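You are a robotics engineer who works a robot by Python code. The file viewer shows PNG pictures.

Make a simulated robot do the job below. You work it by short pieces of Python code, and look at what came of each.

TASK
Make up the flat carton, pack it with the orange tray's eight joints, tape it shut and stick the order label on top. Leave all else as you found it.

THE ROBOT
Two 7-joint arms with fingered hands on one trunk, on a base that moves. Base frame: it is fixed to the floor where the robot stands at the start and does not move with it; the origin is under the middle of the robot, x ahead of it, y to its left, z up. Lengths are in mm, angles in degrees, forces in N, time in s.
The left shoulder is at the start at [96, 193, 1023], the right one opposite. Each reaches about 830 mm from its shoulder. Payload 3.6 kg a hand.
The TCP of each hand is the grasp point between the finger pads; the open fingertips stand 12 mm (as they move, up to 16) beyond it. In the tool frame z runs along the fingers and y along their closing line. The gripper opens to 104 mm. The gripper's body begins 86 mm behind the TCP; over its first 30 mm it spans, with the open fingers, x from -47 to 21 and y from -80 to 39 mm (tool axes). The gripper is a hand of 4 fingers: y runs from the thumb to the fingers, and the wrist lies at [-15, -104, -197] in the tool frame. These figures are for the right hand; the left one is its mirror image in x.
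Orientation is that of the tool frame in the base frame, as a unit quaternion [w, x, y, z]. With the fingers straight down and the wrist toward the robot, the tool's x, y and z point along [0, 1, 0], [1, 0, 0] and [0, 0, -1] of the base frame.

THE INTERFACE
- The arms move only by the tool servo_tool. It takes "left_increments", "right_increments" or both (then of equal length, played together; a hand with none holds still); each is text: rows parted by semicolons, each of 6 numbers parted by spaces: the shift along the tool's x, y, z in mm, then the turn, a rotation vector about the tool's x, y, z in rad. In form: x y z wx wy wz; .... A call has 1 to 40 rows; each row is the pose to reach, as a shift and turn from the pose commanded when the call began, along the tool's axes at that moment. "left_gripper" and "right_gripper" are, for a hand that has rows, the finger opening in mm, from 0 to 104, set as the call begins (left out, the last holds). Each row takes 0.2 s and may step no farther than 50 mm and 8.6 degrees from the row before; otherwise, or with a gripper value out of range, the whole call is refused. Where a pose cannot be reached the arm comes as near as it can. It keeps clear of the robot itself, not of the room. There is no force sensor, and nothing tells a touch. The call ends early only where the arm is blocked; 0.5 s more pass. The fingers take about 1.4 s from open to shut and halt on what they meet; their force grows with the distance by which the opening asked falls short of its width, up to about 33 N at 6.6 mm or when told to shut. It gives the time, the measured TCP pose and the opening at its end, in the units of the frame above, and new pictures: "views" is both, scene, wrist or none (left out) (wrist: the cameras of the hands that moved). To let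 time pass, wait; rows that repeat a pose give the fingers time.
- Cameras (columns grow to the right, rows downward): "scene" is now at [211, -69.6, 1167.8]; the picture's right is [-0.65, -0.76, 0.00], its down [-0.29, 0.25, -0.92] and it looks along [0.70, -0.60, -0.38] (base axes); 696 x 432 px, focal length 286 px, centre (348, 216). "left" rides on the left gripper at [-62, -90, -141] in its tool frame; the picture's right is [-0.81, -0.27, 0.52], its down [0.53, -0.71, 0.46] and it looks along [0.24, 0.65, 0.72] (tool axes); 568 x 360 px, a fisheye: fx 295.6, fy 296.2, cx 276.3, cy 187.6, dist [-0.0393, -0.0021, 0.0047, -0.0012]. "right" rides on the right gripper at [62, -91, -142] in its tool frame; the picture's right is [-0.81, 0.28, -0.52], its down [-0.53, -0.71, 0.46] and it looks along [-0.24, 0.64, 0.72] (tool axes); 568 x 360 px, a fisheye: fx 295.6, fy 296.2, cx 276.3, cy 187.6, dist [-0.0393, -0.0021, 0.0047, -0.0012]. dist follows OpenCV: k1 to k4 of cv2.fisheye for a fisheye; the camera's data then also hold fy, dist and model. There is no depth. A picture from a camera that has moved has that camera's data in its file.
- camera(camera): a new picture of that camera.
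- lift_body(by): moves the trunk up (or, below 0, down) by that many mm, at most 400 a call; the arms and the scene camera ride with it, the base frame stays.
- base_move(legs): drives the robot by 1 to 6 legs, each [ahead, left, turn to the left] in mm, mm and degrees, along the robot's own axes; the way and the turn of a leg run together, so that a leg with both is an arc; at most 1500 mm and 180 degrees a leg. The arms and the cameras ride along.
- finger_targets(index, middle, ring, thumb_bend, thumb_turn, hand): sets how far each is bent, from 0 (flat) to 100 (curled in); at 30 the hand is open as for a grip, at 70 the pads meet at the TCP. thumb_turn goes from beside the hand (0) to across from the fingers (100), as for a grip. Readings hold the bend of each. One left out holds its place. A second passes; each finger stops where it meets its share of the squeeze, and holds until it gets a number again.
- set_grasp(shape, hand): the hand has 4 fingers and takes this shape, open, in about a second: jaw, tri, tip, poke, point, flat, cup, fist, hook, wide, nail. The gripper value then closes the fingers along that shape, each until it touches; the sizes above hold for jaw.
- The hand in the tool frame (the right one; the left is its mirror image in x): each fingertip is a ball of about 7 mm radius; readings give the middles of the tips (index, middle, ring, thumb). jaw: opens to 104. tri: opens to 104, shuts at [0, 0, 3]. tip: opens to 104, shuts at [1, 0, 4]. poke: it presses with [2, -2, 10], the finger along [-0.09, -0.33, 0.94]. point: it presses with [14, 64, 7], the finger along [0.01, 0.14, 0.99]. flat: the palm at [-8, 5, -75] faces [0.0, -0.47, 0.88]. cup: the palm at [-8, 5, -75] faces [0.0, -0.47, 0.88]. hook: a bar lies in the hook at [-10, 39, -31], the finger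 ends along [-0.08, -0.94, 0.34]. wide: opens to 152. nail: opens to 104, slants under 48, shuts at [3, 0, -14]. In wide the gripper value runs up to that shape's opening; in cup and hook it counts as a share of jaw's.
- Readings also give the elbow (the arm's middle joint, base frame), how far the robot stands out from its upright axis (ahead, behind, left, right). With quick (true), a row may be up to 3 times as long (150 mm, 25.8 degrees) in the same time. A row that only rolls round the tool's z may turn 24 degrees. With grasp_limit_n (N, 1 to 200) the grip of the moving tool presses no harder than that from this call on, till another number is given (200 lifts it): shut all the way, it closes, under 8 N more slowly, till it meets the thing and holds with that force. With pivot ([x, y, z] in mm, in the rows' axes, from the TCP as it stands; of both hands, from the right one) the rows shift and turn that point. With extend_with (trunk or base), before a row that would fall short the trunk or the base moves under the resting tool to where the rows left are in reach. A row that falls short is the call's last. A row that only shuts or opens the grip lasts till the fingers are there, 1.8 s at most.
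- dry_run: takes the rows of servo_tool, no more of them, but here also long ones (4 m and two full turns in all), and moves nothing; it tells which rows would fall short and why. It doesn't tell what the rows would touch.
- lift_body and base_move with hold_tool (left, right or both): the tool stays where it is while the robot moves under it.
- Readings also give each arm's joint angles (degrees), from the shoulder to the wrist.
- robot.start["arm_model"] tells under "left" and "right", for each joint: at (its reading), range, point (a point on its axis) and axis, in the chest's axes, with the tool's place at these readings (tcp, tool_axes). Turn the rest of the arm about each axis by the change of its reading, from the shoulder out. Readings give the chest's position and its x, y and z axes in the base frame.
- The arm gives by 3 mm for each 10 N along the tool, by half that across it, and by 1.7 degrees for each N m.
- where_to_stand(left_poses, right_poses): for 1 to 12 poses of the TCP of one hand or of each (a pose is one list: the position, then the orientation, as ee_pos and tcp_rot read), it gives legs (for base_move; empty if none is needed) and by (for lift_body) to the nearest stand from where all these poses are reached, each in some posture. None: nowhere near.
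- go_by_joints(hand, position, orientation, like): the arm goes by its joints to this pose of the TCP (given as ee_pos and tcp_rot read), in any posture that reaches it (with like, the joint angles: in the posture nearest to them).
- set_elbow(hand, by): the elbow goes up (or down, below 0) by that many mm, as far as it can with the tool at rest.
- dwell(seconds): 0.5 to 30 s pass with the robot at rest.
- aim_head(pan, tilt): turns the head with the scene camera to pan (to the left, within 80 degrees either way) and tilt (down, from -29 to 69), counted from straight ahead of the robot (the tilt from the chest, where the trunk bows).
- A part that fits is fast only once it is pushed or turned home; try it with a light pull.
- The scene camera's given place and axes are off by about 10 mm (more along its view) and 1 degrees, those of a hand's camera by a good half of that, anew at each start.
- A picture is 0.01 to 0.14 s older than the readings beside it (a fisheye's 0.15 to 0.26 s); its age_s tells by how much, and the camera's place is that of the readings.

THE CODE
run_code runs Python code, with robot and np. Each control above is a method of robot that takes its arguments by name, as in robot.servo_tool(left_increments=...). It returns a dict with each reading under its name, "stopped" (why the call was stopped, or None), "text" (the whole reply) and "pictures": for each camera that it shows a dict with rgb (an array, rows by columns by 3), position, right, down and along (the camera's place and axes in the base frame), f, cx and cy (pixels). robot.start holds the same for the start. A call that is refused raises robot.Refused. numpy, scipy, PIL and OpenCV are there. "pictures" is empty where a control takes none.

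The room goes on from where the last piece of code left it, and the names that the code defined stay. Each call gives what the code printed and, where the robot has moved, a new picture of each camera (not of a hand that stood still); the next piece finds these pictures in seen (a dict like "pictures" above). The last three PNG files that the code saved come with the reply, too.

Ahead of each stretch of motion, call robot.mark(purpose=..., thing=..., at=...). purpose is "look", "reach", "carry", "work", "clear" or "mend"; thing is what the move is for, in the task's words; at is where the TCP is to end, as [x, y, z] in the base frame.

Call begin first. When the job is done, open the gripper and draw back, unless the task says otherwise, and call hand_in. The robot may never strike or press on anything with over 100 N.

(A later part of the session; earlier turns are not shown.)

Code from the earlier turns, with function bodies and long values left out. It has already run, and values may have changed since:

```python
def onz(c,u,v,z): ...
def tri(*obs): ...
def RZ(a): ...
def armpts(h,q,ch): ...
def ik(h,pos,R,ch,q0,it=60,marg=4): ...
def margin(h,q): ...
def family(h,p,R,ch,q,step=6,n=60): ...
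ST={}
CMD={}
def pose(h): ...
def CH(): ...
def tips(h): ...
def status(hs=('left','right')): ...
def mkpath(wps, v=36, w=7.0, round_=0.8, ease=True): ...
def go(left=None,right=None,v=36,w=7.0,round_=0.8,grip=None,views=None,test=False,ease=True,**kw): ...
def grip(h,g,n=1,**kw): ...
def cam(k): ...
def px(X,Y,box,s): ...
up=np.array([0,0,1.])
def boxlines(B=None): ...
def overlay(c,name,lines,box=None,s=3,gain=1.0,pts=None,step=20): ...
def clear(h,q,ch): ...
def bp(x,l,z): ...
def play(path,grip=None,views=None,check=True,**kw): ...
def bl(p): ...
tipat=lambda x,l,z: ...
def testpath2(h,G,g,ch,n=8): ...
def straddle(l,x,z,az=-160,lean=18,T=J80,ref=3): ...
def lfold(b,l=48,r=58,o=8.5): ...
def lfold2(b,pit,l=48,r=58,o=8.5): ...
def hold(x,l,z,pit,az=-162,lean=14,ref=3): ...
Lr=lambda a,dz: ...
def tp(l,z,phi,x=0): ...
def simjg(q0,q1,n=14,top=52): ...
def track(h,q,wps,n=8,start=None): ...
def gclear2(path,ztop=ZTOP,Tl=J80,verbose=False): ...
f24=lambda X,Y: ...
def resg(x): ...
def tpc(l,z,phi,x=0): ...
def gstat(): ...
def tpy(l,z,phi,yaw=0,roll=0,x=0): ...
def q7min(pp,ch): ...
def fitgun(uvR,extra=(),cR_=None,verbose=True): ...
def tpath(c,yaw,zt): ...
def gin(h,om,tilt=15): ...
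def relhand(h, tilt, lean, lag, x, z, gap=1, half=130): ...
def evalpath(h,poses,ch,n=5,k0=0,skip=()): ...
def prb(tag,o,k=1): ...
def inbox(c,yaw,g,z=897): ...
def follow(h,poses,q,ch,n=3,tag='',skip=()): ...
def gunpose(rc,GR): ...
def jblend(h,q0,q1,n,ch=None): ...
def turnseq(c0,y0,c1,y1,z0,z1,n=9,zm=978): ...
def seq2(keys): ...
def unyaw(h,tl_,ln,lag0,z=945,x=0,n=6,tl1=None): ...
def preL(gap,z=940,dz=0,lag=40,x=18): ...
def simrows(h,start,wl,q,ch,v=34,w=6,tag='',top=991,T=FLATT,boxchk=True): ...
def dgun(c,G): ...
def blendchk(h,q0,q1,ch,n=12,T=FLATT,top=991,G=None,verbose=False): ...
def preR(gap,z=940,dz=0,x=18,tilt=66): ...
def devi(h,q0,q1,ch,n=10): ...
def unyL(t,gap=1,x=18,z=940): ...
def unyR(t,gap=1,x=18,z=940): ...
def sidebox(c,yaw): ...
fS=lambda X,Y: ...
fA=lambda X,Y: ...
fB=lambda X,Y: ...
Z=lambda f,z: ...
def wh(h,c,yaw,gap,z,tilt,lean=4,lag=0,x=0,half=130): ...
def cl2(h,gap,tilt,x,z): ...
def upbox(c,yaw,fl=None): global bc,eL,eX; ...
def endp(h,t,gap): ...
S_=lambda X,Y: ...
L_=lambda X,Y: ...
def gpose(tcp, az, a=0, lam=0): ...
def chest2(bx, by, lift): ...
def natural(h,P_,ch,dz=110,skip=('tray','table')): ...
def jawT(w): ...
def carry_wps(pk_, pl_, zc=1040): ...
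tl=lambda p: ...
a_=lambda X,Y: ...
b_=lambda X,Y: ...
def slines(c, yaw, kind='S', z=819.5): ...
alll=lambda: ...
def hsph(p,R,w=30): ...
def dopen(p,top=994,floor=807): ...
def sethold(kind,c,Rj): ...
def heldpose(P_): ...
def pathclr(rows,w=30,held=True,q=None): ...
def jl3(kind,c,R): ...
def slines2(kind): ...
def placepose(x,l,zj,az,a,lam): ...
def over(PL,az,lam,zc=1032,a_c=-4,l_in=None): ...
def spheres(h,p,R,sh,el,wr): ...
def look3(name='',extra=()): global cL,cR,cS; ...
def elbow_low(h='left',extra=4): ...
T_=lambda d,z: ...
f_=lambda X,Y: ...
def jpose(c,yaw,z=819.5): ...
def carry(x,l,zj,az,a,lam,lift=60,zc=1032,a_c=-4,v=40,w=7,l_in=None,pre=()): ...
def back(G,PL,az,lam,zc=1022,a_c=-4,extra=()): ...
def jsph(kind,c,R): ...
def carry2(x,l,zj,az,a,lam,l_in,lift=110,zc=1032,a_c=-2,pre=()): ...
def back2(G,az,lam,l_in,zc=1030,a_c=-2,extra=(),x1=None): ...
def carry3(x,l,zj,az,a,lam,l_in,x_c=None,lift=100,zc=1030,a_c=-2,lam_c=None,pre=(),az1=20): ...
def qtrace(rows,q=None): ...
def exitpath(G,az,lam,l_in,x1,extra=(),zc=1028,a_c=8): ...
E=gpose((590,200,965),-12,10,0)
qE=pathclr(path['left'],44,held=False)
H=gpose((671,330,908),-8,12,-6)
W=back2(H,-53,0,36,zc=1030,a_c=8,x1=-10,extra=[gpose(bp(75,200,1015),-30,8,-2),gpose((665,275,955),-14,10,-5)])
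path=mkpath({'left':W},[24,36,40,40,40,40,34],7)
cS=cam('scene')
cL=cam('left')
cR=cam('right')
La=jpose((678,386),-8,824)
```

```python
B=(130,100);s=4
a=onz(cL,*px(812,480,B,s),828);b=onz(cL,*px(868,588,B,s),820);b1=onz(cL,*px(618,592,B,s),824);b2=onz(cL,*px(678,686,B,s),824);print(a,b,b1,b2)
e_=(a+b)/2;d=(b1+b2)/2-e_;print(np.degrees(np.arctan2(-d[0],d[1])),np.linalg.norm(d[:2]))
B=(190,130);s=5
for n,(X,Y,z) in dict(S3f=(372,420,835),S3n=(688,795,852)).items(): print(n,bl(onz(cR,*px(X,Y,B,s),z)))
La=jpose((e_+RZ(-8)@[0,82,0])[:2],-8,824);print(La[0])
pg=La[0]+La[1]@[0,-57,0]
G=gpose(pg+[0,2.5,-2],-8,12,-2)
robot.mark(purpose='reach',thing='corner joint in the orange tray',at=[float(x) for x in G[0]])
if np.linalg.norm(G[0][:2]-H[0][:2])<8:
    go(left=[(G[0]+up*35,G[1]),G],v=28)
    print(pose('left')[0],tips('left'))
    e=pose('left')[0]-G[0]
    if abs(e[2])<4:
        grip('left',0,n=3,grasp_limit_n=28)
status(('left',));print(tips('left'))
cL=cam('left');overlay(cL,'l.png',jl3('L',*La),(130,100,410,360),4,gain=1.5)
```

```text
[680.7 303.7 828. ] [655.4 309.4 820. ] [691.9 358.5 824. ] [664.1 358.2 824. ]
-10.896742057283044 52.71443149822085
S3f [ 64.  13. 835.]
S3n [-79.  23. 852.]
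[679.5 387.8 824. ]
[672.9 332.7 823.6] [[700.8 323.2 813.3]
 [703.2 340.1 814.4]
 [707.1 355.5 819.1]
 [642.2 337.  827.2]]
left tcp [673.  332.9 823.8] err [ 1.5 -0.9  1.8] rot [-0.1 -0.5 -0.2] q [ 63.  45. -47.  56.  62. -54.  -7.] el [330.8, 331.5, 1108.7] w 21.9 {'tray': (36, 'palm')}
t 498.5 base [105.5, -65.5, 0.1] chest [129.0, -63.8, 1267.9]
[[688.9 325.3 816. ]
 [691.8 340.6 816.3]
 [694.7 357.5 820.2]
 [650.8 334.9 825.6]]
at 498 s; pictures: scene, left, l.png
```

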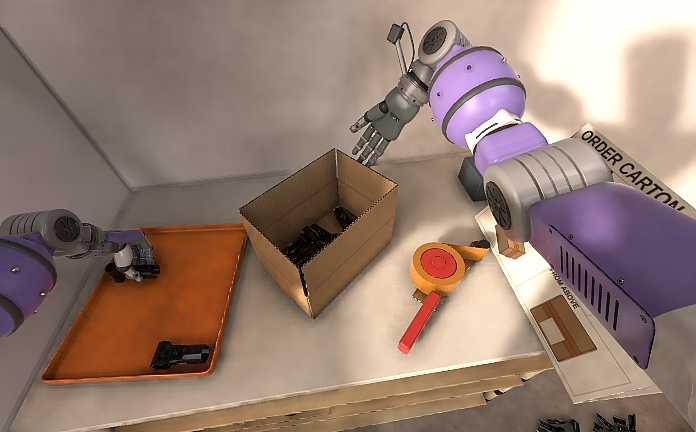

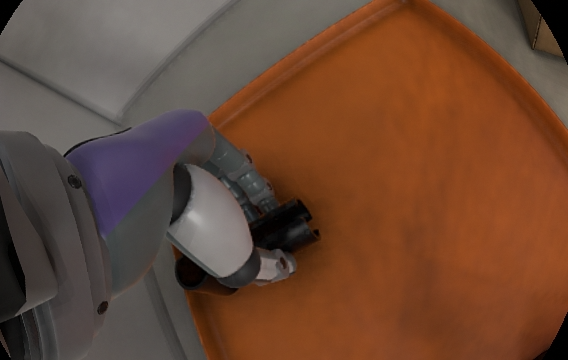

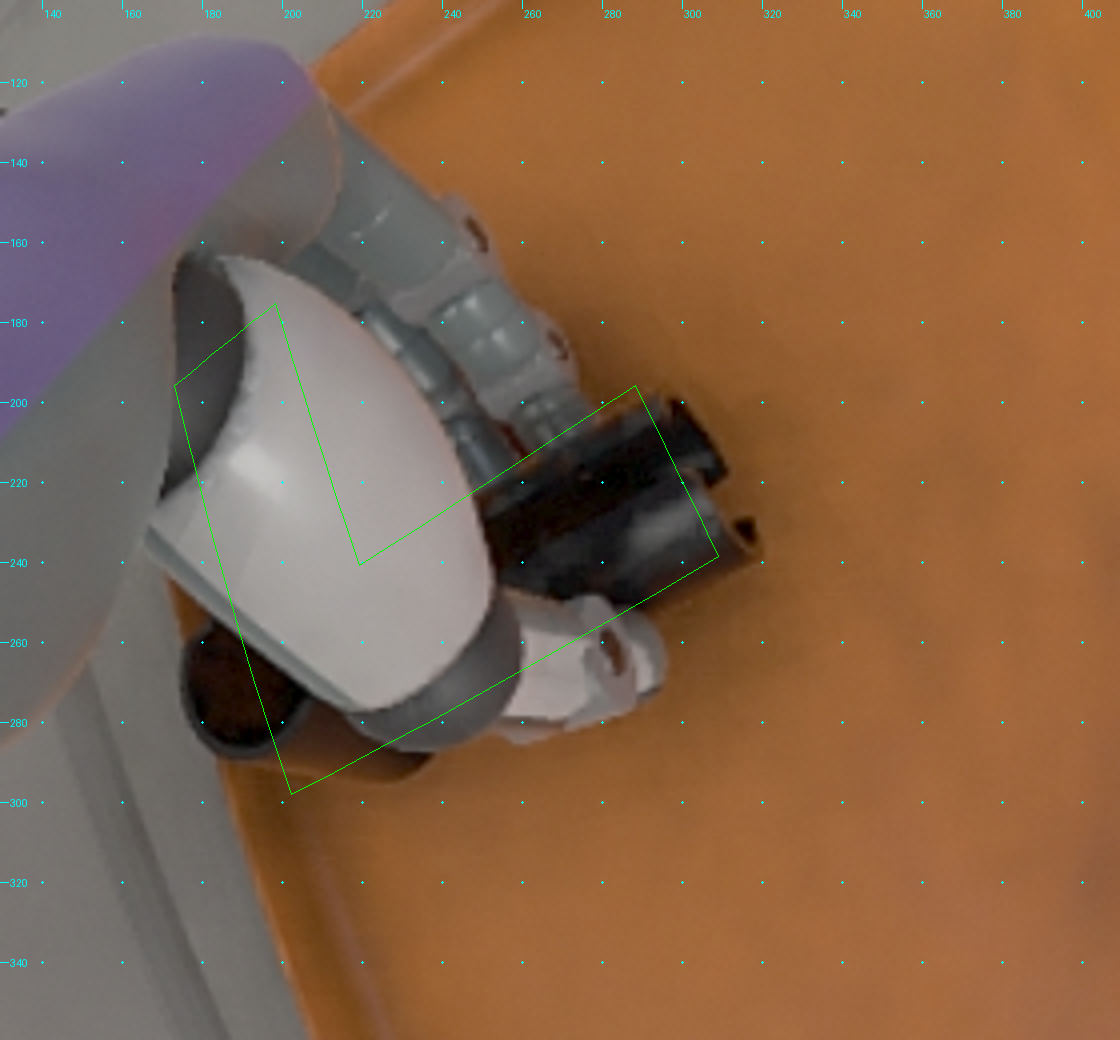

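```python
sethold('L',La[0]+[-1,0,0],RZ(-9))
for a,lam in((14,0),(18,0),(22,0)):
    PL,W=carry3(64,-34,861,-53,a,lam,-12,x_c=3,a_c=6,lift=75,lam_c=-2,pre=[gpose((660,270,965),-16,8,-2)],zc=1034)
    W[2]=gpose(bp(60,205,1026),-32,5,-2);W[3]=gpose(bp(10,130,1036),-48,5,-2)
    path=mkpath({'left':W},[30,38,40,40,40,36,30,18],7);print(a,lam,bl(PL[0]));pathclr(path['left'],36)
    c,R=heldpose(PL);print([ (bl(c+R@np.array(v))) for v in((0,-82,0),(0,0,0),(82,0,0))])
qtrace(path['left'])
```

```text
14 0 [  9. -36. 863.]
23 rows marg 25 {'hand': (27, 'h0', 12), 'arm': (34, 'fore', 22), 'right': (57, 20), 'joint': (8, 'j', 21), 'lwall': (49, 'fore', 7), 'sill': (92, 'fore', 1)} [ 78.   2. -64.  48.  57. -64. -14.]
[array([-18., -32., 864.]), array([ 64., -34., 861.]), array([  62., -116.,  858.])]
18 0 [  9. -36. 862.]
22 rows marg 21 {'hand': (23, 'h4', 21), 'arm': (45, 'fore', 21), 'right': (54, 19), 'joint': (8, 'j', 20), 'lwall': (48, 'fore', 7), 'sill': (92, 'fore', 1)} [ 80.  -2. -65.  40.  58. -66. -16.]
[array([-18., -32., 864.]), array([ 64., -34., 861.]), array([  62., -115.,  852.])]
22 0 [  9. -36. 862.]
23 rows marg 15 {'hand': (19, 'h4', 22), 'arm': (56, 'fore', 22), 'right': (52, 19), 'joint': (8, 'j', 21), 'lwall': (49, 'fore', 7), 'sill': (92, 'fore', 1)} [ 83.  -8. -66.  29.  60. -67. -20.]
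[array([-18., -33., 864.]), array([ 64., -34., 861.]), array([  62., -115.,  846.])]
[271. 317. 829.] [ 63.  45. -47.  55.  62. -55.  -7.] 53 70 94
[271. 317. 849.] [ 64.  47. -47.  59.  62. -57.  -5.] 57 68 92
[270. 317. 878.] [ 65.  49. -46.  64.  62. -61.  -3.] 54 65 92
[262. 310. 906.] [ 66.  51. -46.  70.  62. -64.  -1.] 51 66 93
[246. 295. 932.] [ 66.  53. -45.  77.  62. -66.   2.] 49 61 92
[225. 278. 957.] [ 67.  55. -45.  84.  63. -68.   4.] 47 56 93
[197. 263. 974.] [ 66.  56. -45.  92.  63. -70.   7.] 45 52 93
[164. 249. 987.] [ 66.  57. -45.  99.  63. -72.  10.] 43 49 93
[131. 235. 999.] [ 66.  57. -45. 106.  62. -74.  13.] 38 49 93
[  98.  221. 1012.] [ 66.  56. -45. 112.  62. -76.  16.] 32 51 94
[  67.  204. 1023.] [ 68.  54. -46. 116.  62. -78.  17.] 28 58 97
[  42.  178. 1030.] [ 70.  49. -48. 117.  62. -80.  16.] 27 75 106
[  22.  146. 1033.] [ 73.  43. -50. 114.  63. -82.  12.] 30 99 126
[  10.  112. 1031.] [ 77.  36. -53. 108.  63. -84.   9.] 31 131 160
[   6.   75. 1024.] [ 81.  28. -56.  97.  63. -86.   6.] 29 172 205
[   4.   43. 1010.] [ 83.  20. -59.  86.  62. -87.   2.] 28 211 245
[  4.  20. 985.] [ 84.  14. -62.  76.  61. -85.  -1.] 30 242 271
[  5.   1. 957.] [ 84.   9. -64.  66.  60. -82.  -4.] 32 272 292
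[  6. -14. 928.] [ 84.   4. -65.  55.  60. -79.  -8.] 27 299 307
[  7. -23. 901.] [ 83.   0. -66.  47.  59. -75. -12.] 23 311 318
[  8. -31. 879.] [ 83.  -4. -66.  38.  59. -71. -16.] 19 317 328
[  9. -35. 866.] [ 83.  -7. -66.  32.  59. -68. -19.] 16 322 335
[  9. -36. 862.] [ 83.  -8. -66.  29.  60. -67. -20.] 15 324 338
at 498 s; pictures: none, as the robot has not moved
```

```python
PL,W=carry3(63,-33,862,-53,13,0,-10,x_c=3,a_c=6,lift=75,lam_c=-2,pre=[gpose((660,270,965),-16,8,-2)],zc=1034)
W[2]=gpose(bp(60,205,1026),-32,5,-2);W[3]=gpose(bp(10,130,1036),-48,5,-2)
path=mkpath({'left':W},[30,38,40,40,40,36,30,18],7);pathclr(path['left'],36)
robot.mark(purpose='carry',thing='corner joint into the carton',at=[float(x) for x in PL[0]])
play(path)
status(('left',));print(bl(pose('left')[0]),[bl(t) for t in tips('left')])
look3(extra=jl3('L',*heldpose(pose('left'))))
```

```text
22 rows marg 26 {'hand': (25, 'h0', 11), 'arm': (32, 'fore', 21), 'right': (58, 19), 'joint': (9, 'j', 20), 'lwall': (48, 'fore', 7), 'sill': (92, 'fore', 1)} [ 77.   3. -64.  50.  57. -63. -13.]
left tcp [ 676.2 -106.8  866.8] err [-1.3 -1.1  3.2] rot [-0.3 -0.6 -0.2] q [ 77.   4. -64.  53.  57. -64. -12.] el [423.4, 126.0, 1108.1] w 21.1 {}
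t 503.3 base [105.5, -65.5, 0.1] chest [129.2, -63.7, 1267.3]
[  6. -35. 867.] [array([  2., -51., 859.]), array([ 17., -52., 858.]), array([ 33., -53., 864.]), array([  6., -13., 869.])]
at 503 s; pictures: scene, left, s.png, r.png, l.png
```

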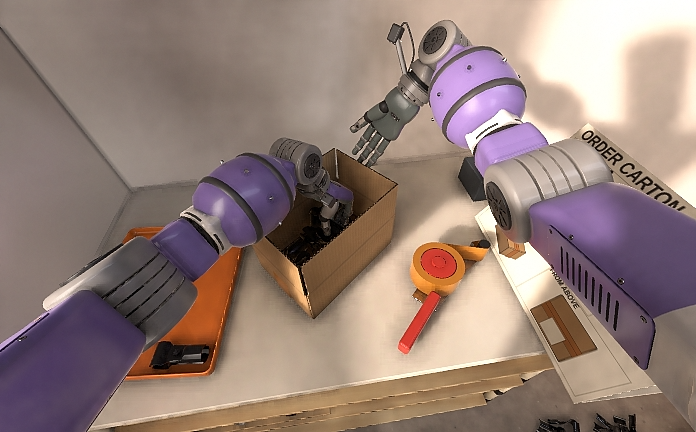

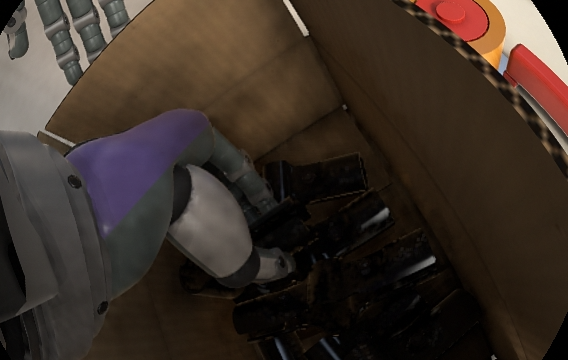

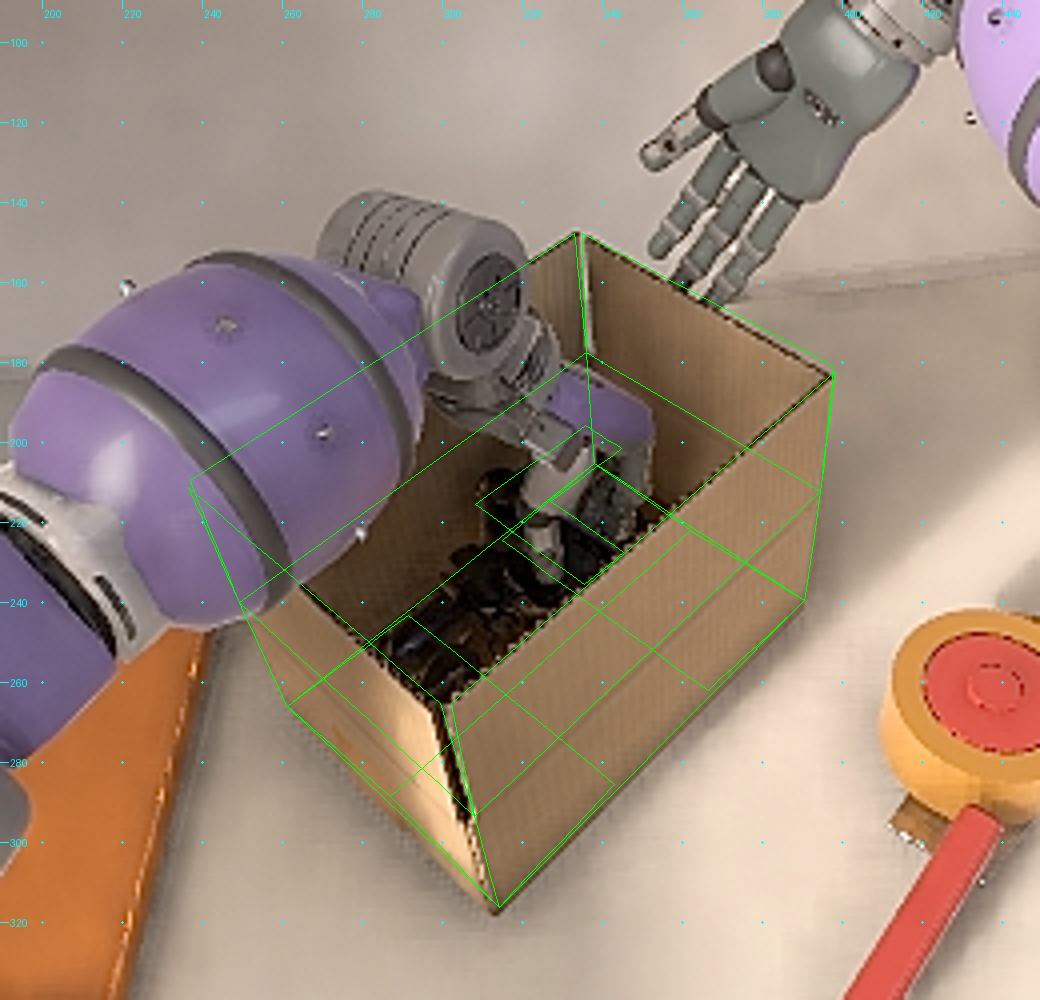

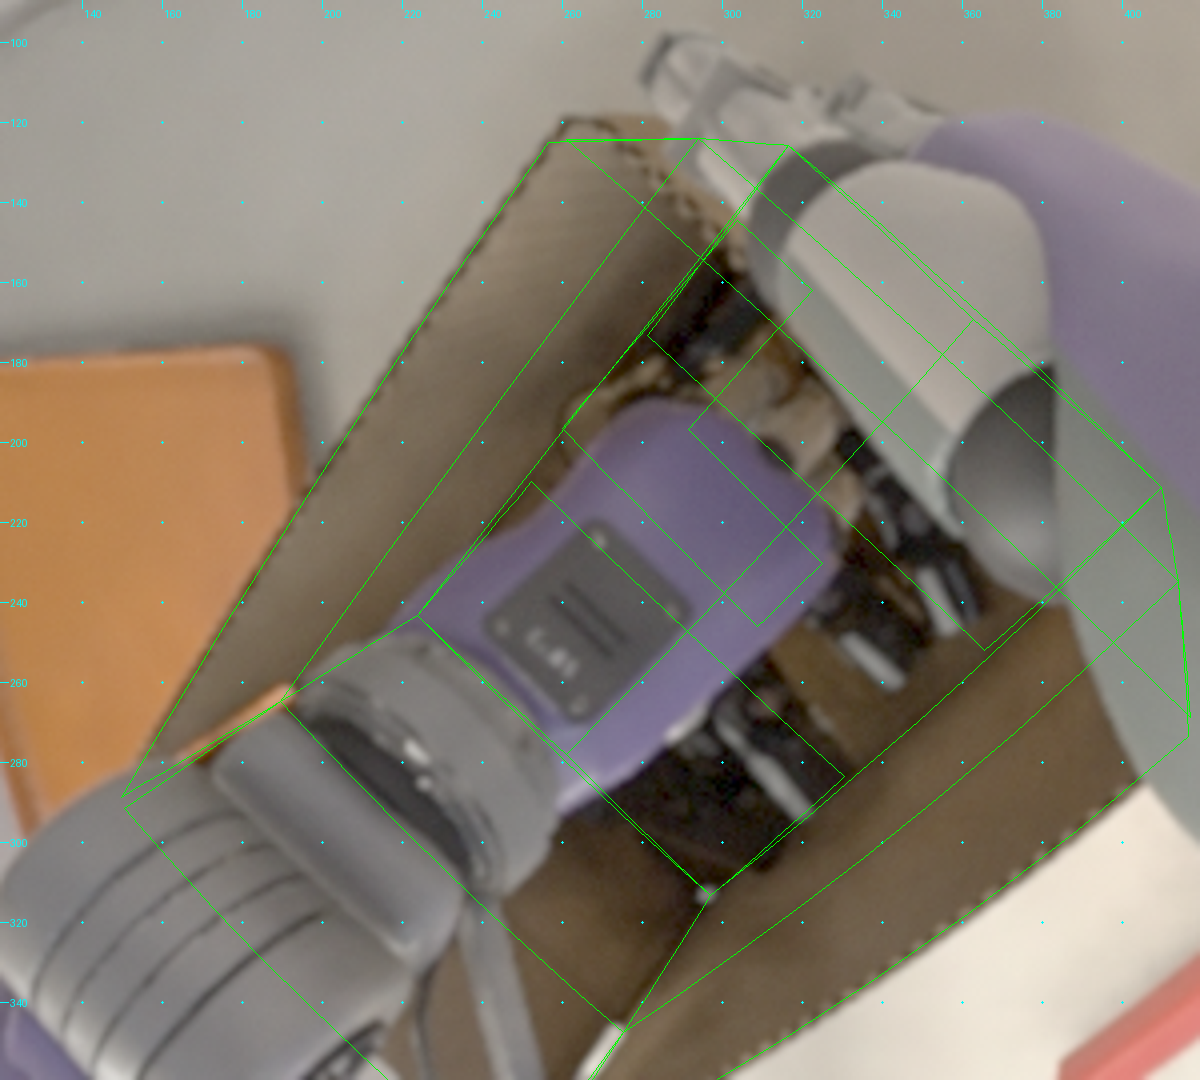

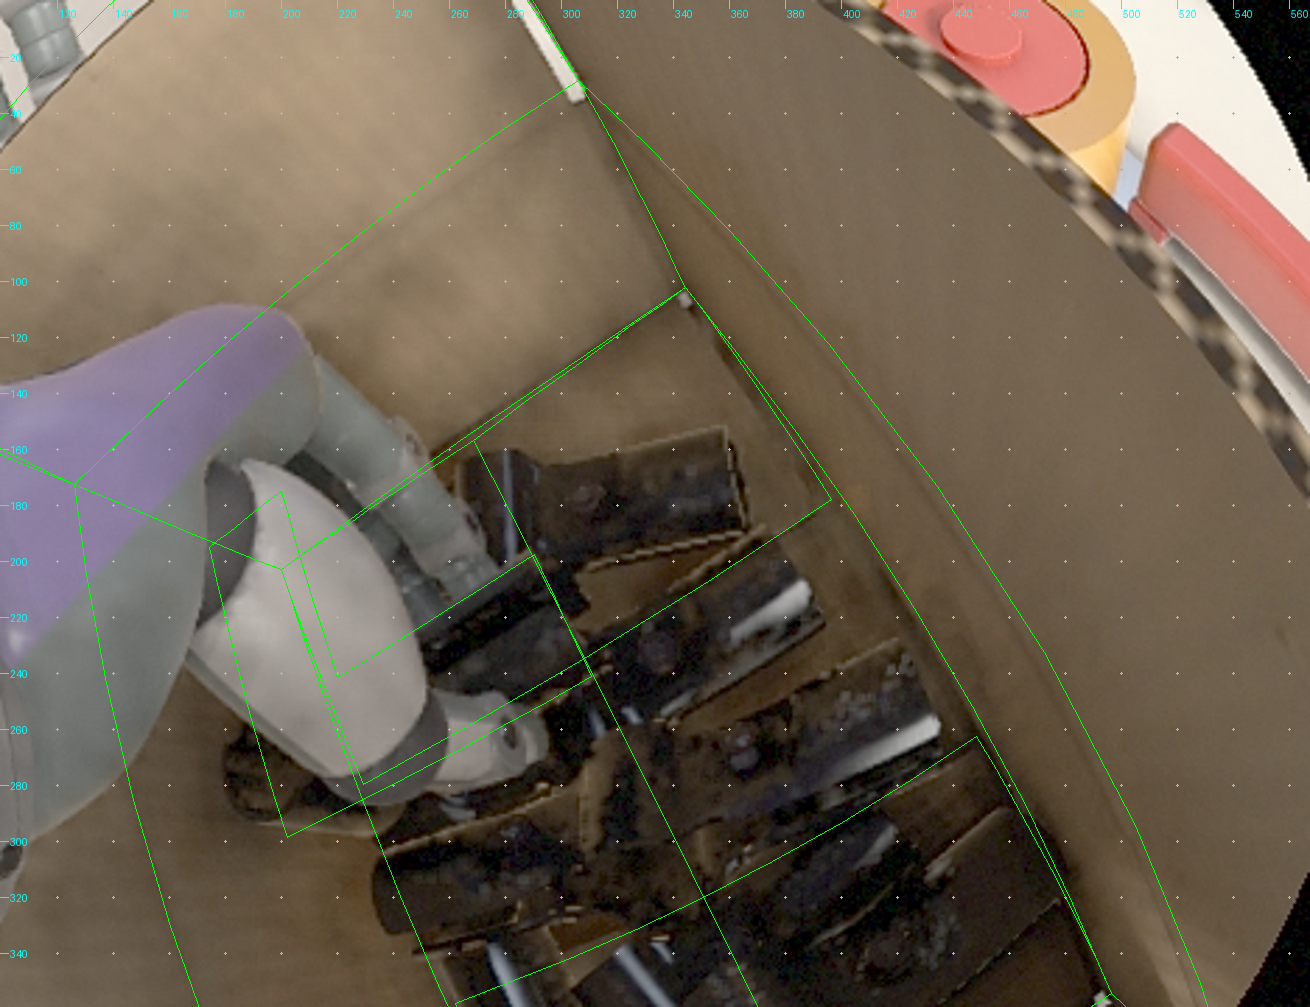

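```python
robot.mark(purpose='clear',thing='corner joint in the carton',at=[float(x) for x in PL[0]-up*4])
P1=(PL[0]-up*4,PL[1])
play({'left':[P1,P1]},grip={'left':41})
print(ST['left_grip_width'],pose('left')[0]-P1[0])
for a,lam,zh in((14,0,885),(14,-10,885),(22,-10,885)):
    H=gpose((468,190,zh),-8,a,lam)
    W=back2(H,-53,0,-12,zc=1030,a_c=8,x1=-15,extra=[gpose(bp(-25,195,1010),-30,12,lam/2),gpose((480,165,940),-14,a,lam)])
    path=mkpath({'left':W},[24,36,40,40,40,40,34],7);pathclr(path['left']+[gpose((470,190,821),-8,a,lam)],44,held=False)
qtrace(path['left'][8:])
```

```text
35.4 [-0.3 -0.7  2.2]
18 rows marg 14 {'hand': (12, 'h0', 9), 'arm': (33, 'fore', 0), 'right': (60, 1), 'lwall': (14, 'fore', 16), 'sill': (58, 'fore', 17)} [ 39.  65. -54. 118.  37. -59.  47.]
18 rows marg 11 {'hand': (12, 'h0', 9), 'arm': (33, 'fore', 0), 'right': (60, 1), 'lwall': (26, 'fore', 16), 'sill': (51, 'fore', 17)} [ 44.  61. -61. 120.  26. -71.  52.]
18 rows marg 15 {'hand': (12, 'h0', 9), 'arm': (33, 'fore', 0), 'right': (60, 1), 'lwall': (37, 'fore', 16), 'sill': (52, 'fore', 17)} [ 49.  58. -62. 115.  36. -77.  47.]
[ -18.  149. 1024.] [ 74.  41. -54. 119.  60. -87.  23.] 25 109 134
[ -22.  175. 1017.] [ 73.  44. -54. 125.  57. -91.  31.] 19 98 122
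[ -20.  202. 1004.] [ 71.  47. -55. 128.  54. -93.  37.] 16 86 109
[-10. 233. 985.] [ 68.  51. -56. 129.  52. -94.  39.] 15 72 94
[  2. 264. 964.] [ 65.  55. -56. 129.  51. -94.  41.] 15 58 84
[ 13. 293. 942.] [ 62.  58. -57. 127.  49. -92.  43.] 17 47 79
[ 19. 313. 915.] [ 58.  61. -58. 126.  46. -89.  45.] 18 40 74
[ 21. 324. 892.] [ 55.  62. -59. 124.  44. -86.  47.] 20 37 71
[ 22. 327. 885.] [ 54.  62. -59. 124.  43. -85.  48.] 20 36 70
at 504 s; pictures: scene, left
```

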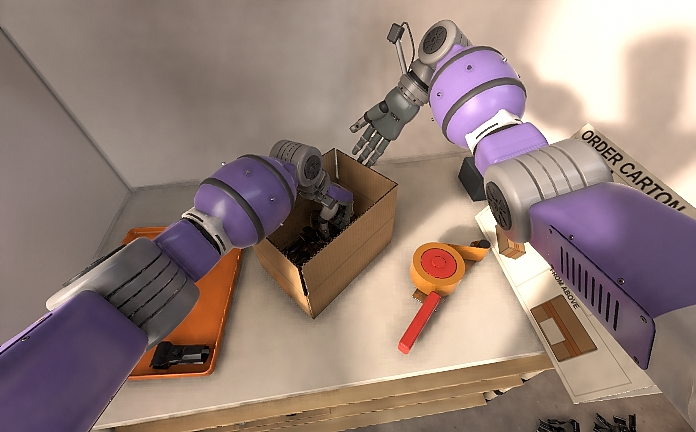

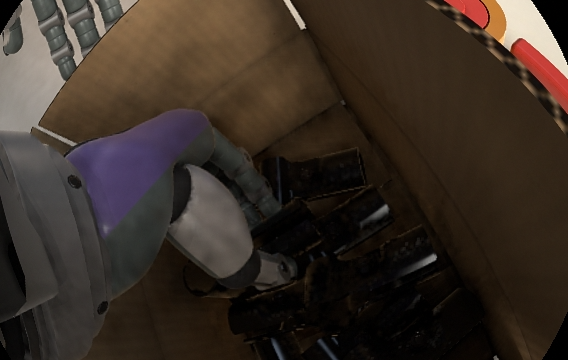

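```python
a,lam=18,-8
H=gpose((471,189,888),-8,a,lam)
W=back2(H,-53,0,-12,zc=1032,a_c=8,x1=-15,extra=[gpose(bp(-22,198,1012),-30,14,lam/2),gpose((482,165,942),-14,a+2,lam)])
path=mkpath({'left':W},[24,36,40,40,40,40,34],7);pathclr(path['left'],44,held=False)
robot.mark(purpose='reach',thing='tee joint in the orange tray',at=[475,190,821])
play(path,grip={'left':44})
status(('left',))
cS=cam('scene');cL=cam('left');cR=cam('right')
T1=jpose((473,241),-8)
overlay(cL,'l.png',jl3('T',*T1),(160,120,440,360),4,gain=1.5);overlay(cR,'r.png',boxlines(),(190,130,400,350),5,gain=2.2);overlay(cS,'s.png',jl3('T',*T1),(100,130,420,400),3.5,gain=1.6)
```

```text
17 rows marg 16 {'hand': (14, 'h0', 9), 'arm': (33, 'fore', 0), 'right': (60, 1), 'lwall': (29, 'fore', 16), 'sill': (72, 'fore', 16)} [ 51.  64. -56. 126.  41. -80.  48.]
left tcp [470.7 187.8 888. ] err [-0.3 -1.2  0. ] rot [-0.  -0.2 -0.2] q [ 50.  65. -56. 126.  41. -80.  48.] el [244.0, 401.8, 1138.4] w 43.6 {'lwall': (29, 'fore')}
t 508.1 base [105.5, -65.5, 0.1] chest [128.8, -63.7, 1268.1]
at 508 s; pictures: scene, left, l.png, r.png, s.png
```

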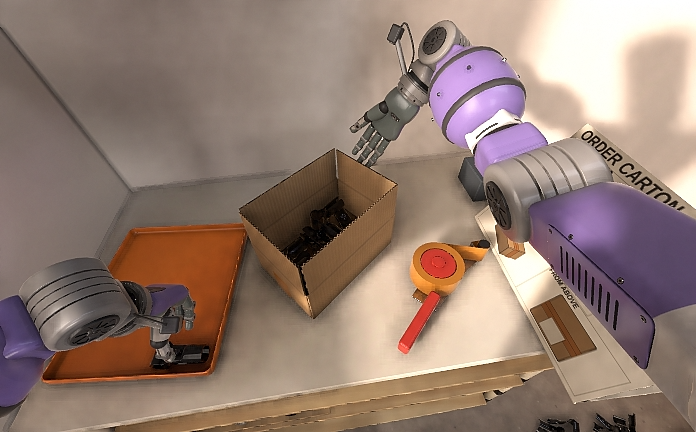

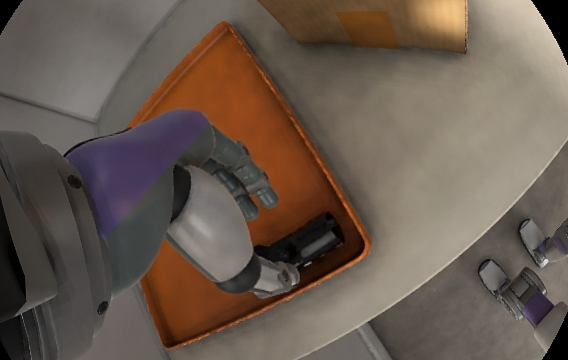

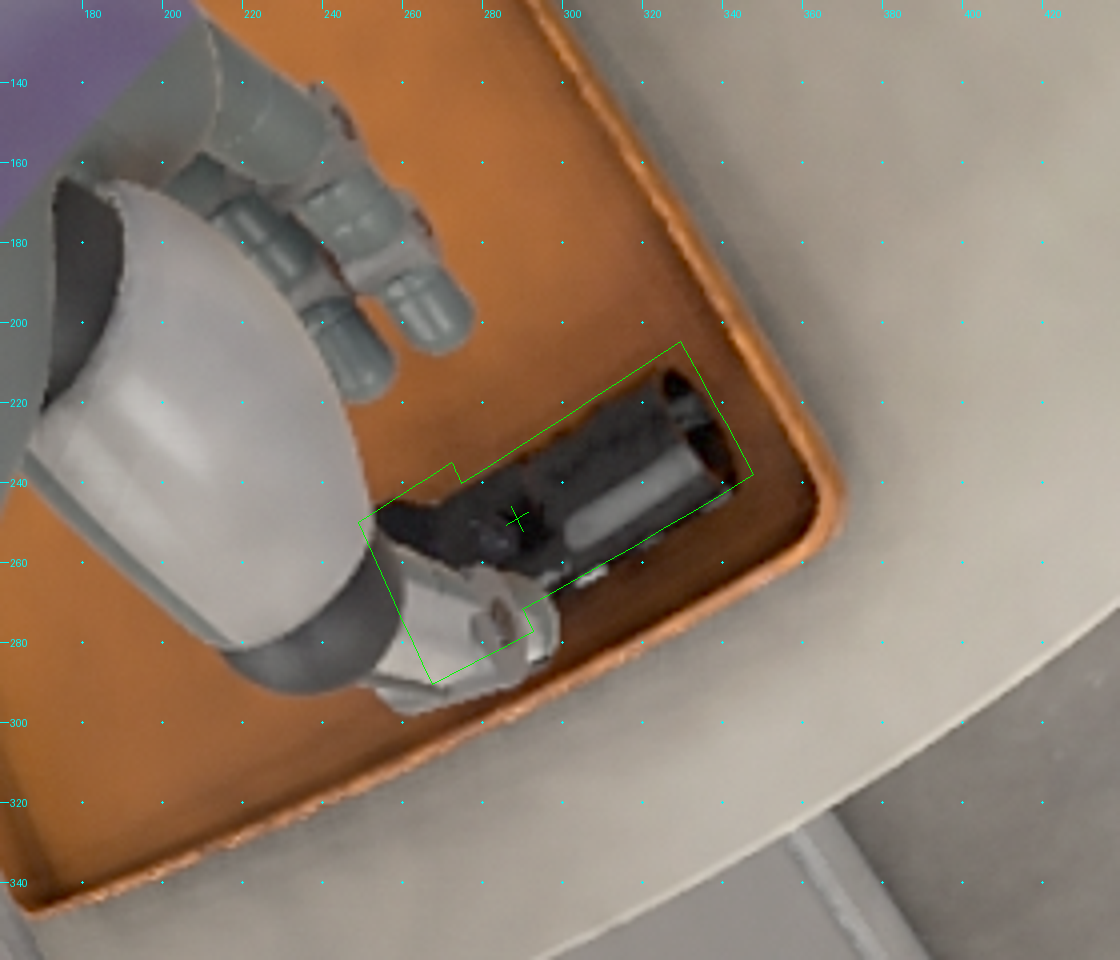

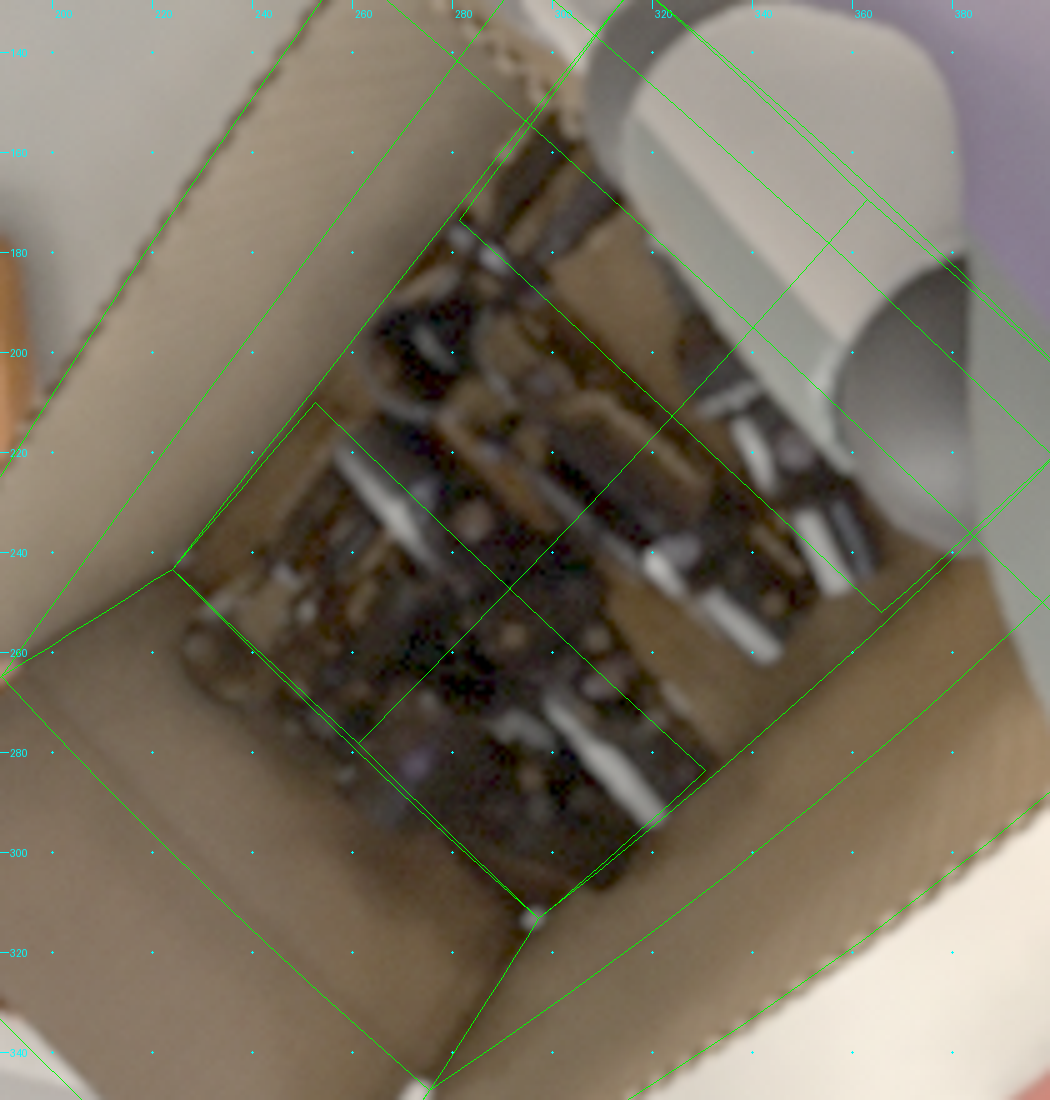

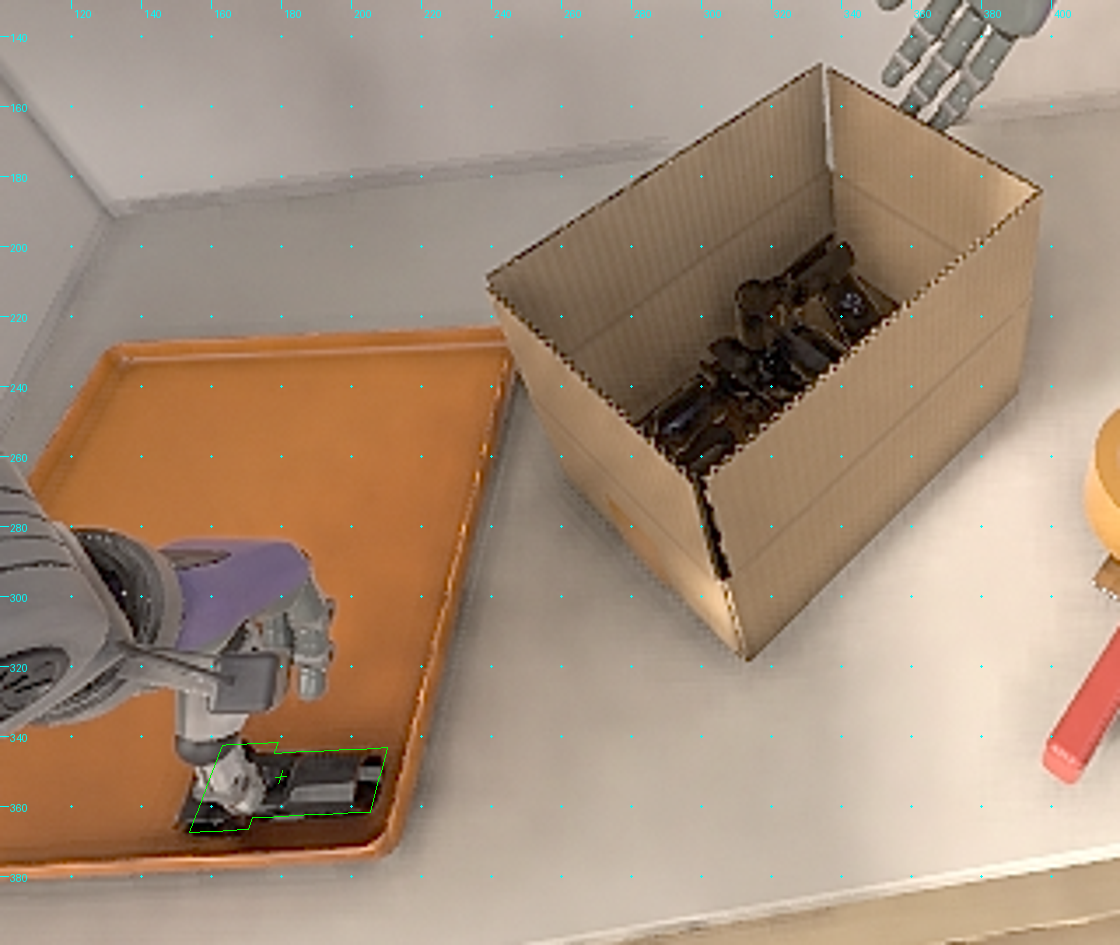

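```python
B=(160,120);s=4
for n,(X,Y,z) in dict(a=(672,368,821),b=(738,487,821),bolt=(493,540,836),rim=(700,612,821),rim2=(520,712,821),rim3=(300,812,821),fl=(28,912,821),fr=(828,525,821)).items():
    print(n,np.round(onz(cL,*px(X,Y,B,s),z),1))
# heights in the carton: the far corner joint's head
print(tri((cS,*px(752,297,(100,130),3.5)),(cR,*px(425,357,(190,130),5))));print(bl(tri((cS,*px(752,297,(100,130),3.5)),(cR,*px(425,357,(190,130),5)))[0]))
print(tips('left'))
```

```text
a [474.6 167.5 821. ]
b [446.3 171.3 821. ]
bolt [467.1 216.  836. ]
rim [430.7 193.3 821. ]
rim2 [436.2 241.3 821. ]
rim3 [446.4 312.1 821. ]
fl [466.5 444.2 821. ]
fr [428.7 161.1 821. ]
(array([715.6, -67.6, 871. ]), [3.9, 3.9])
[ 61. -28. 871.]
[[496.1 180.2 875.1]
 [498.3 196.4 876.8]
 [502.9 212.9 881.7]
 [442.2 190.9 894.1]]
at 508 s; pictures: none, as the robot has not moved
```

```python
T1=jpose((471.1,245),-8);ex=T1[1][:,0]
pg=T1[0]+T1[1]@[0,-48,0]
G1=gpose(pg+ex*7+up*22+[0,1,0],-8,14,-4);G=gpose(pg+ex*11+up*0.3+[0,1,0],-8,12,-2)
path=mkpath({'left':[G1,G]},[24,12],7,round_=0.4);pathclr(path['left'],44,held=False);qtrace(path['left'])
p,R=pose('left');tl=(tips('left')-p)@R
for P_ in path['left']: print(np.round((P_[0]+tl@P_[1].T)[[0,1,3]]).tolist())
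```

```text
6 rows marg 19 {'hand': (132, 'h4', 0), 'arm': (239, 'fore', 0), 'right': (358, 0), 'lwall': (24, 'fore', 2), 'sill': (63, 'fore', 5)} [ 41.  66. -58. 118.  33. -58.  50.]
[ 24. 325. 882.] [ 50.  65. -57. 125.  40. -78.  48.] 19 29 72
[ 26. 328. 866.] [ 47.  66. -57. 124.  38. -72.  48.] 20 26 71
[ 29. 330. 844.] [ 44.  67. -58. 121.  36. -65.  49.] 23 24 69
[ 30. 330. 831.] [ 42.  66. -58. 119.  34. -61.  49.] 25 25 66
[ 31. 329. 823.] [ 41.  66. -58. 118.  33. -59.  50.] 26 26 64
[ 32. 328. 820.] [ 41.  66. -58. 118.  33. -58.  50.] 26 26 63
[[497.0, 182.0, 870.0], [499.0, 199.0, 871.0], [442.0, 193.0, 888.0]]
[[497.0, 185.0, 854.0], [499.0, 201.0, 855.0], [442.0, 196.0, 871.0]]
[[498.0, 188.0, 833.0], [500.0, 205.0, 834.0], [443.0, 200.0, 848.0]]
[[499.0, 188.0, 821.0], [502.0, 205.0, 821.0], [444.0, 201.0, 835.0]]
[[501.0, 188.0, 813.0], [503.0, 204.0, 813.0], [446.0, 201.0, 826.0]]
[[502.0, 188.0, 810.0], [504.0, 204.0, 810.0], [446.0, 201.0, 823.0]]
at 508 s; pictures: none, as the robot has not moved
```

```python
G=gpose(pg+ex*11+up*1.3+[0,0.5,0],-8,12,-2)
robot.mark(purpose='reach',thing='tee joint in the orange tray',at=[float(x) for x in G[0]])
go(left=[G1,G],v=[24,12],round_=0.4)
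print(pose('left')[0],tips('left'))
e=pose('left')[0]-G[0]
if abs(e[2])<3:
    grip('left',0,n=3,grasp_limit_n=28)
status(('left',));print(tips('left'))
cL=cam('left');overlay(cL,'l.png',jl3('T',T1[0]+ex*10,T1[1]),(130,120,410,360),4,gain=1.5)
```

```text
[475.9 196.7 822. ] [[501.1 188.3 812.8]
 [504.6 203.9 812.5]
 [508.8 220.8 815.8]
 [445.4 201.  825.6]]
left tcp [475.4 197.2 821. ] err [0.1 0.8 0.2] rot [ 0.2 -0.2  0. ] q [ 42.  67. -59. 119.  33. -58.  51.] el [224.0, 405.4, 1133.9] w 22.2 {'lwall': (23, 'fore'), 'sill': (65, 'fore'), 'tray': (31, 'palm')}
t 511.3 base [105.5, -65.5, 0.1] chest [130.0, -63.6, 1265.5]
[[486.3 191.2 814.2]
 [489.2 207.2 815.6]
 [495.  223.4 820.2]
 [447.1 201.  824. ]]
at 511 s; pictures: scene, left, l.png
```

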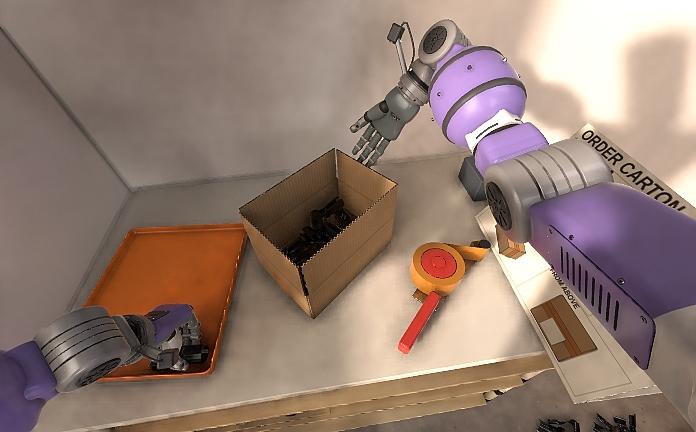

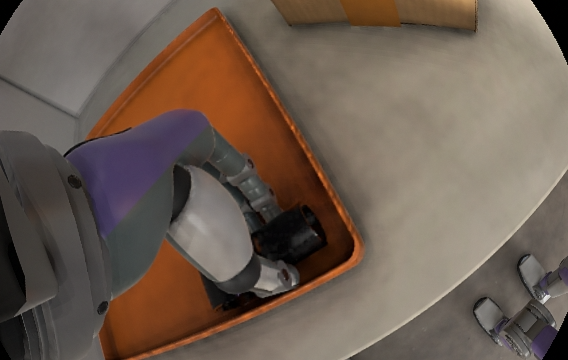

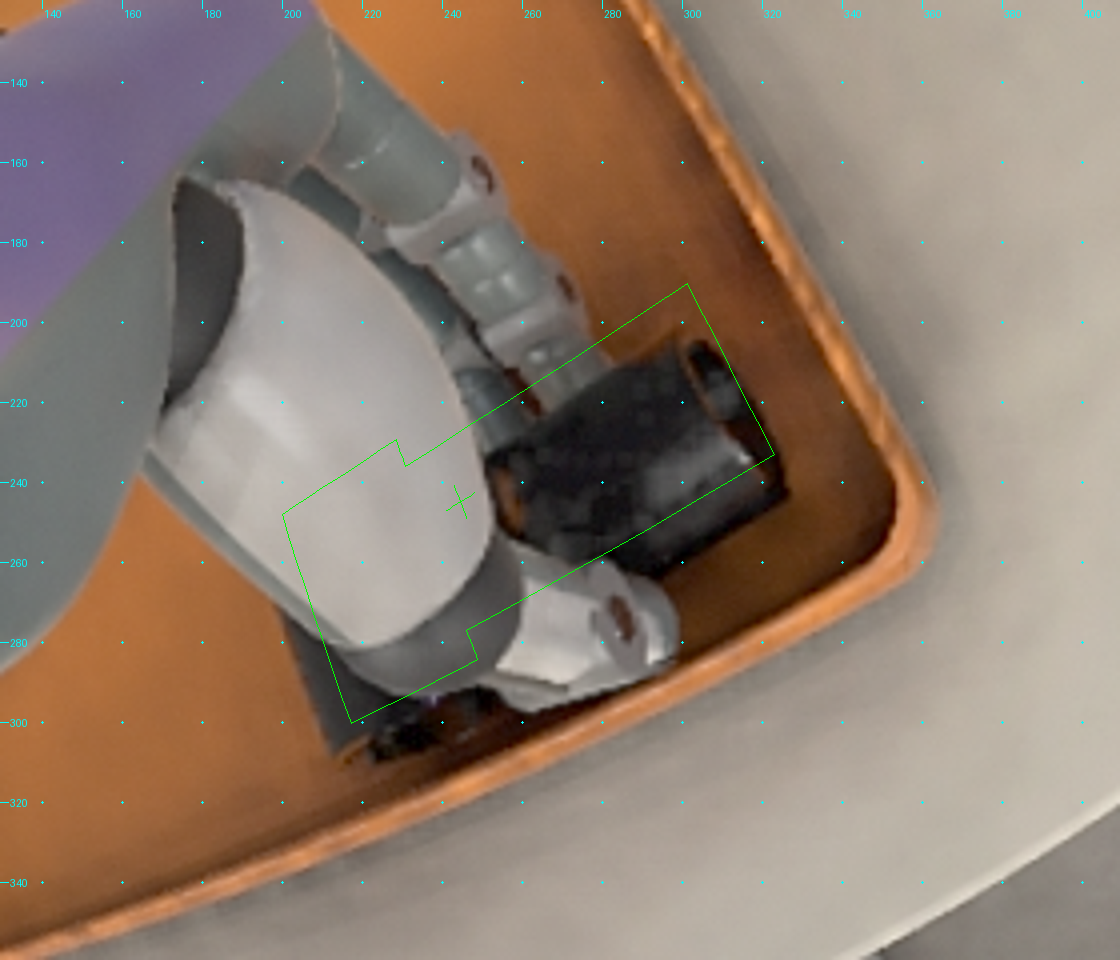

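```python
sethold('T',T1[0]+ex*3+[0,1,0],RZ(-8))
B=(190,130);s=5
for n,(X,Y,z) in dict(LaAend1=(705,490,858),LaAend2=(650,560,858),LaAedge=(600,395,862),LaB1=(620,215,858),S1n=(862,580,826)).items(): print(n,bl(onz(cR,*px(X,Y,B,s),z)))
def ptest(P_,w=36,q0=(75,5,-64,55,57,-63,-10)):
    q,e=ik('left',*P_,CH(),np.array(q0,float),it=60,marg=1);return pathclr([P_],w,held=True,q=q)
for az,a,lam,x,l in((-53,12,3,-2,-62),(-53,4,3,-2,-68),(-53,-3,3,-2,-72),(-68,4,3,-4,-76),(-68,-2,3,-4,-80),(-85,4,3,-4,-88)):
    P_=placepose(x,l,861,az,a,lam);c,R=heldpose(P_);print(az,a,bl(P_[0]),'end',bl(c+R@[0,-76,0]),'corner',bl(c+R@[-21.5,-14,0]),end=' ');ptest(P_)
```

```text
LaAend1 [-19. -51. 858.]
LaAend2 [-21. -26. 858.]
LaAedge [ 18. -52. 862.]
LaB1 [ 44. -90. 858.]
S1n [-71. -51. 826.]
-53 12 [-49. -70. 867.] end [-78. -61. 868.] corner [-16. -40. 862.] 1 rows marg 20 {'hand': (-6, 'h4', 0), 'arm': (36, 'fore', 0), 'right': (39, 0), 'joint': (8, 'j', 0), 'lwall': (316, 'upper', 0), 'sill': (317, 'upper', 0)} [ 77.  -3. -65.  49.  56. -63.  -8.]
-53 4 [-49. -75. 868.] end [-78. -67. 868.] corner [-16. -46. 859.] 1 rows marg 25 {'hand': (-3, 'h3', 0), 'arm': (21, 'fore', 0), 'right': (38, 0), 'joint': (8, 'j', 0), 'lwall': (308, 'upper', 0), 'sill': (295, 'upper', 0)} [ 73.   2. -64.  58.  54. -57.  -6.]
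-53 -3 [-49. -78. 869.] end [-78. -71. 868.] corner [-16. -51. 857.] 1 rows marg 29 {'hand': (-2, 'h2', 0), 'arm': (6, 'fore', 0), 'right': (40, 0), 'joint': (8, 'j', 0), 'lwall': (290, 'fore', 0), 'sill': (275, 'upper', 0)} [ 70.   6. -63.  64.  53. -51.  -5.]
-68 4 [-52. -71. 868.] end [-77. -55. 868.] corner [-12. -52. 859.] 1 rows marg 23 {'hand': (-5, 'h13', 0), 'arm': (25, 'fore', 0), 'right': (43, 0), 'joint': (7, 'j', 0), 'lwall': (311, 'upper', 0), 'sill': (303, 'upper', 0)} [ 75.   0. -62.  51.  66. -60. -29.]
-68 -2 [-51. -74. 869.] end [-77. -59. 868.] corner [-12. -56. 857.] 1 rows marg 26 {'hand': (-4, 'h12', 0), 'arm': (12, 'fore', 0), 'right': (42, 0), 'joint': (7, 'j', 0), 'lwall': (304, 'fore', 0), 'sill': (290, 'upper', 0)} [ 72.   3. -60.  55.  68. -55. -31.]
-85 4 [-48. -69. 868.] end [-68. -47. 868.] corner [ -4. -62. 859.] 1 rows marg 17 {'hand': (-8, 'h13', 0), 'arm': (39, 'fore', 0), 'right': (46, 0), 'joint': (13, 'j', 0), 'lwall': (321, 'upper', 0), 'sill': (330, 'upper', 0)} [ 80.  -6. -60.  33.  77. -65. -58.]
at 511 s; pictures: none, as the robot has not moved
```

```python
for az,a,lam,x,l in((-78,3,3,-4,-77),(-78,3,-4,-4,-78),(-78,-2,-4,-4,-80),(-88,0,-4,-6,-84),(-88,0,-10,-6,-86),(-98,0,-8,-8,-88)):
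    P_=placepose(x,l,861,az,a,lam);c,R=heldpose(P_);print(az,a,lam,bl(P_[0]),'end',bl(c+R@[0,-76,0]),'corner',bl(c+R@[-21.5,-14,0]),end=' ');ptest(P_,34)
```

```text
-78 3 3 [-50. -63. 868.] end [-72. -44. 868.] corner [ -8. -52. 859.] 1 rows marg 23 {'hand': (0, 'h13', 0), 'arm': (26, 'fore', 0), 'right': (50, 0), 'joint': (10, 'j', 0), 'lwall': (312, 'upper', 0), 'sill': (307, 'upper', 0)} [ 76.  -0. -61.  47.  73. -62. -44.]
-78 3 -4 [-50. -64. 862.] end [-72. -45. 859.] corner [ -7. -53. 857.] 1 rows marg 26 {'hand': (-2, 'h4', 0), 'arm': (17, 'fore', 0), 'right': (59, 0), 'joint': (9, 'j', 0), 'lwall': (305, 'fore', 0), 'sill': (293, 'upper', 0)} [ 74.   3. -64.  56.  66. -58. -38.]
-78 -2 -4 [-50. -66. 863.] end [-72. -47. 859.] corner [ -7. -55. 855.] 1 rows marg 28 {'hand': (0, 'h30', 0), 'arm': (8, 'fore', 0), 'right': (58, 0), 'joint': (9, 'j', 0), 'lwall': (294, 'fore', 0), 'sill': (281, 'upper', 0)} [ 72.   5. -62.  58.  69. -55. -42.]
-88 0 -4 [-49. -62. 863.] end [-67. -39. 859.] corner [ -5. -59. 856.] 1 rows marg 25 {'hand': (-3, 'h4', 0), 'arm': (15, 'fore', 0), 'right': (64, 0), 'joint': (12, 'j', 0), 'lwall': (308, 'upper', 0), 'sill': (297, 'upper', 0)} [ 74.   2. -62.  51.  76. -60. -56.]
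-88 0 -10 [-49. -64. 858.] end [-67. -42. 851.] corner [ -4. -61. 855.] 1 rows marg 28 {'hand': (-10, 'h4', 0), 'arm': (7, 'fore', 0), 'right': (72, 0), 'joint': (12, 'j', 0), 'lwall': (294, 'fore', 0), 'sill': (282, 'upper', 0)} [ 73.   5. -64.  58.  71. -55. -53.]
-98 0 -8 [-47. -59. 859.] end [-61. -34. 853.] corner [ -2. -64. 855.] 1 rows marg 25 {'hand': (-8, 'h4', 0), 'arm': (13, 'fore', 0), 'right': (73, 0), 'joint': (17, 'j', 0), 'lwall': (308, 'upper', 0), 'sill': (298, 'upper', 0)} [ 75.   2. -62.  49.  79. -62. -70.]
at 511 s; pictures: none, as the robot has not moved
```

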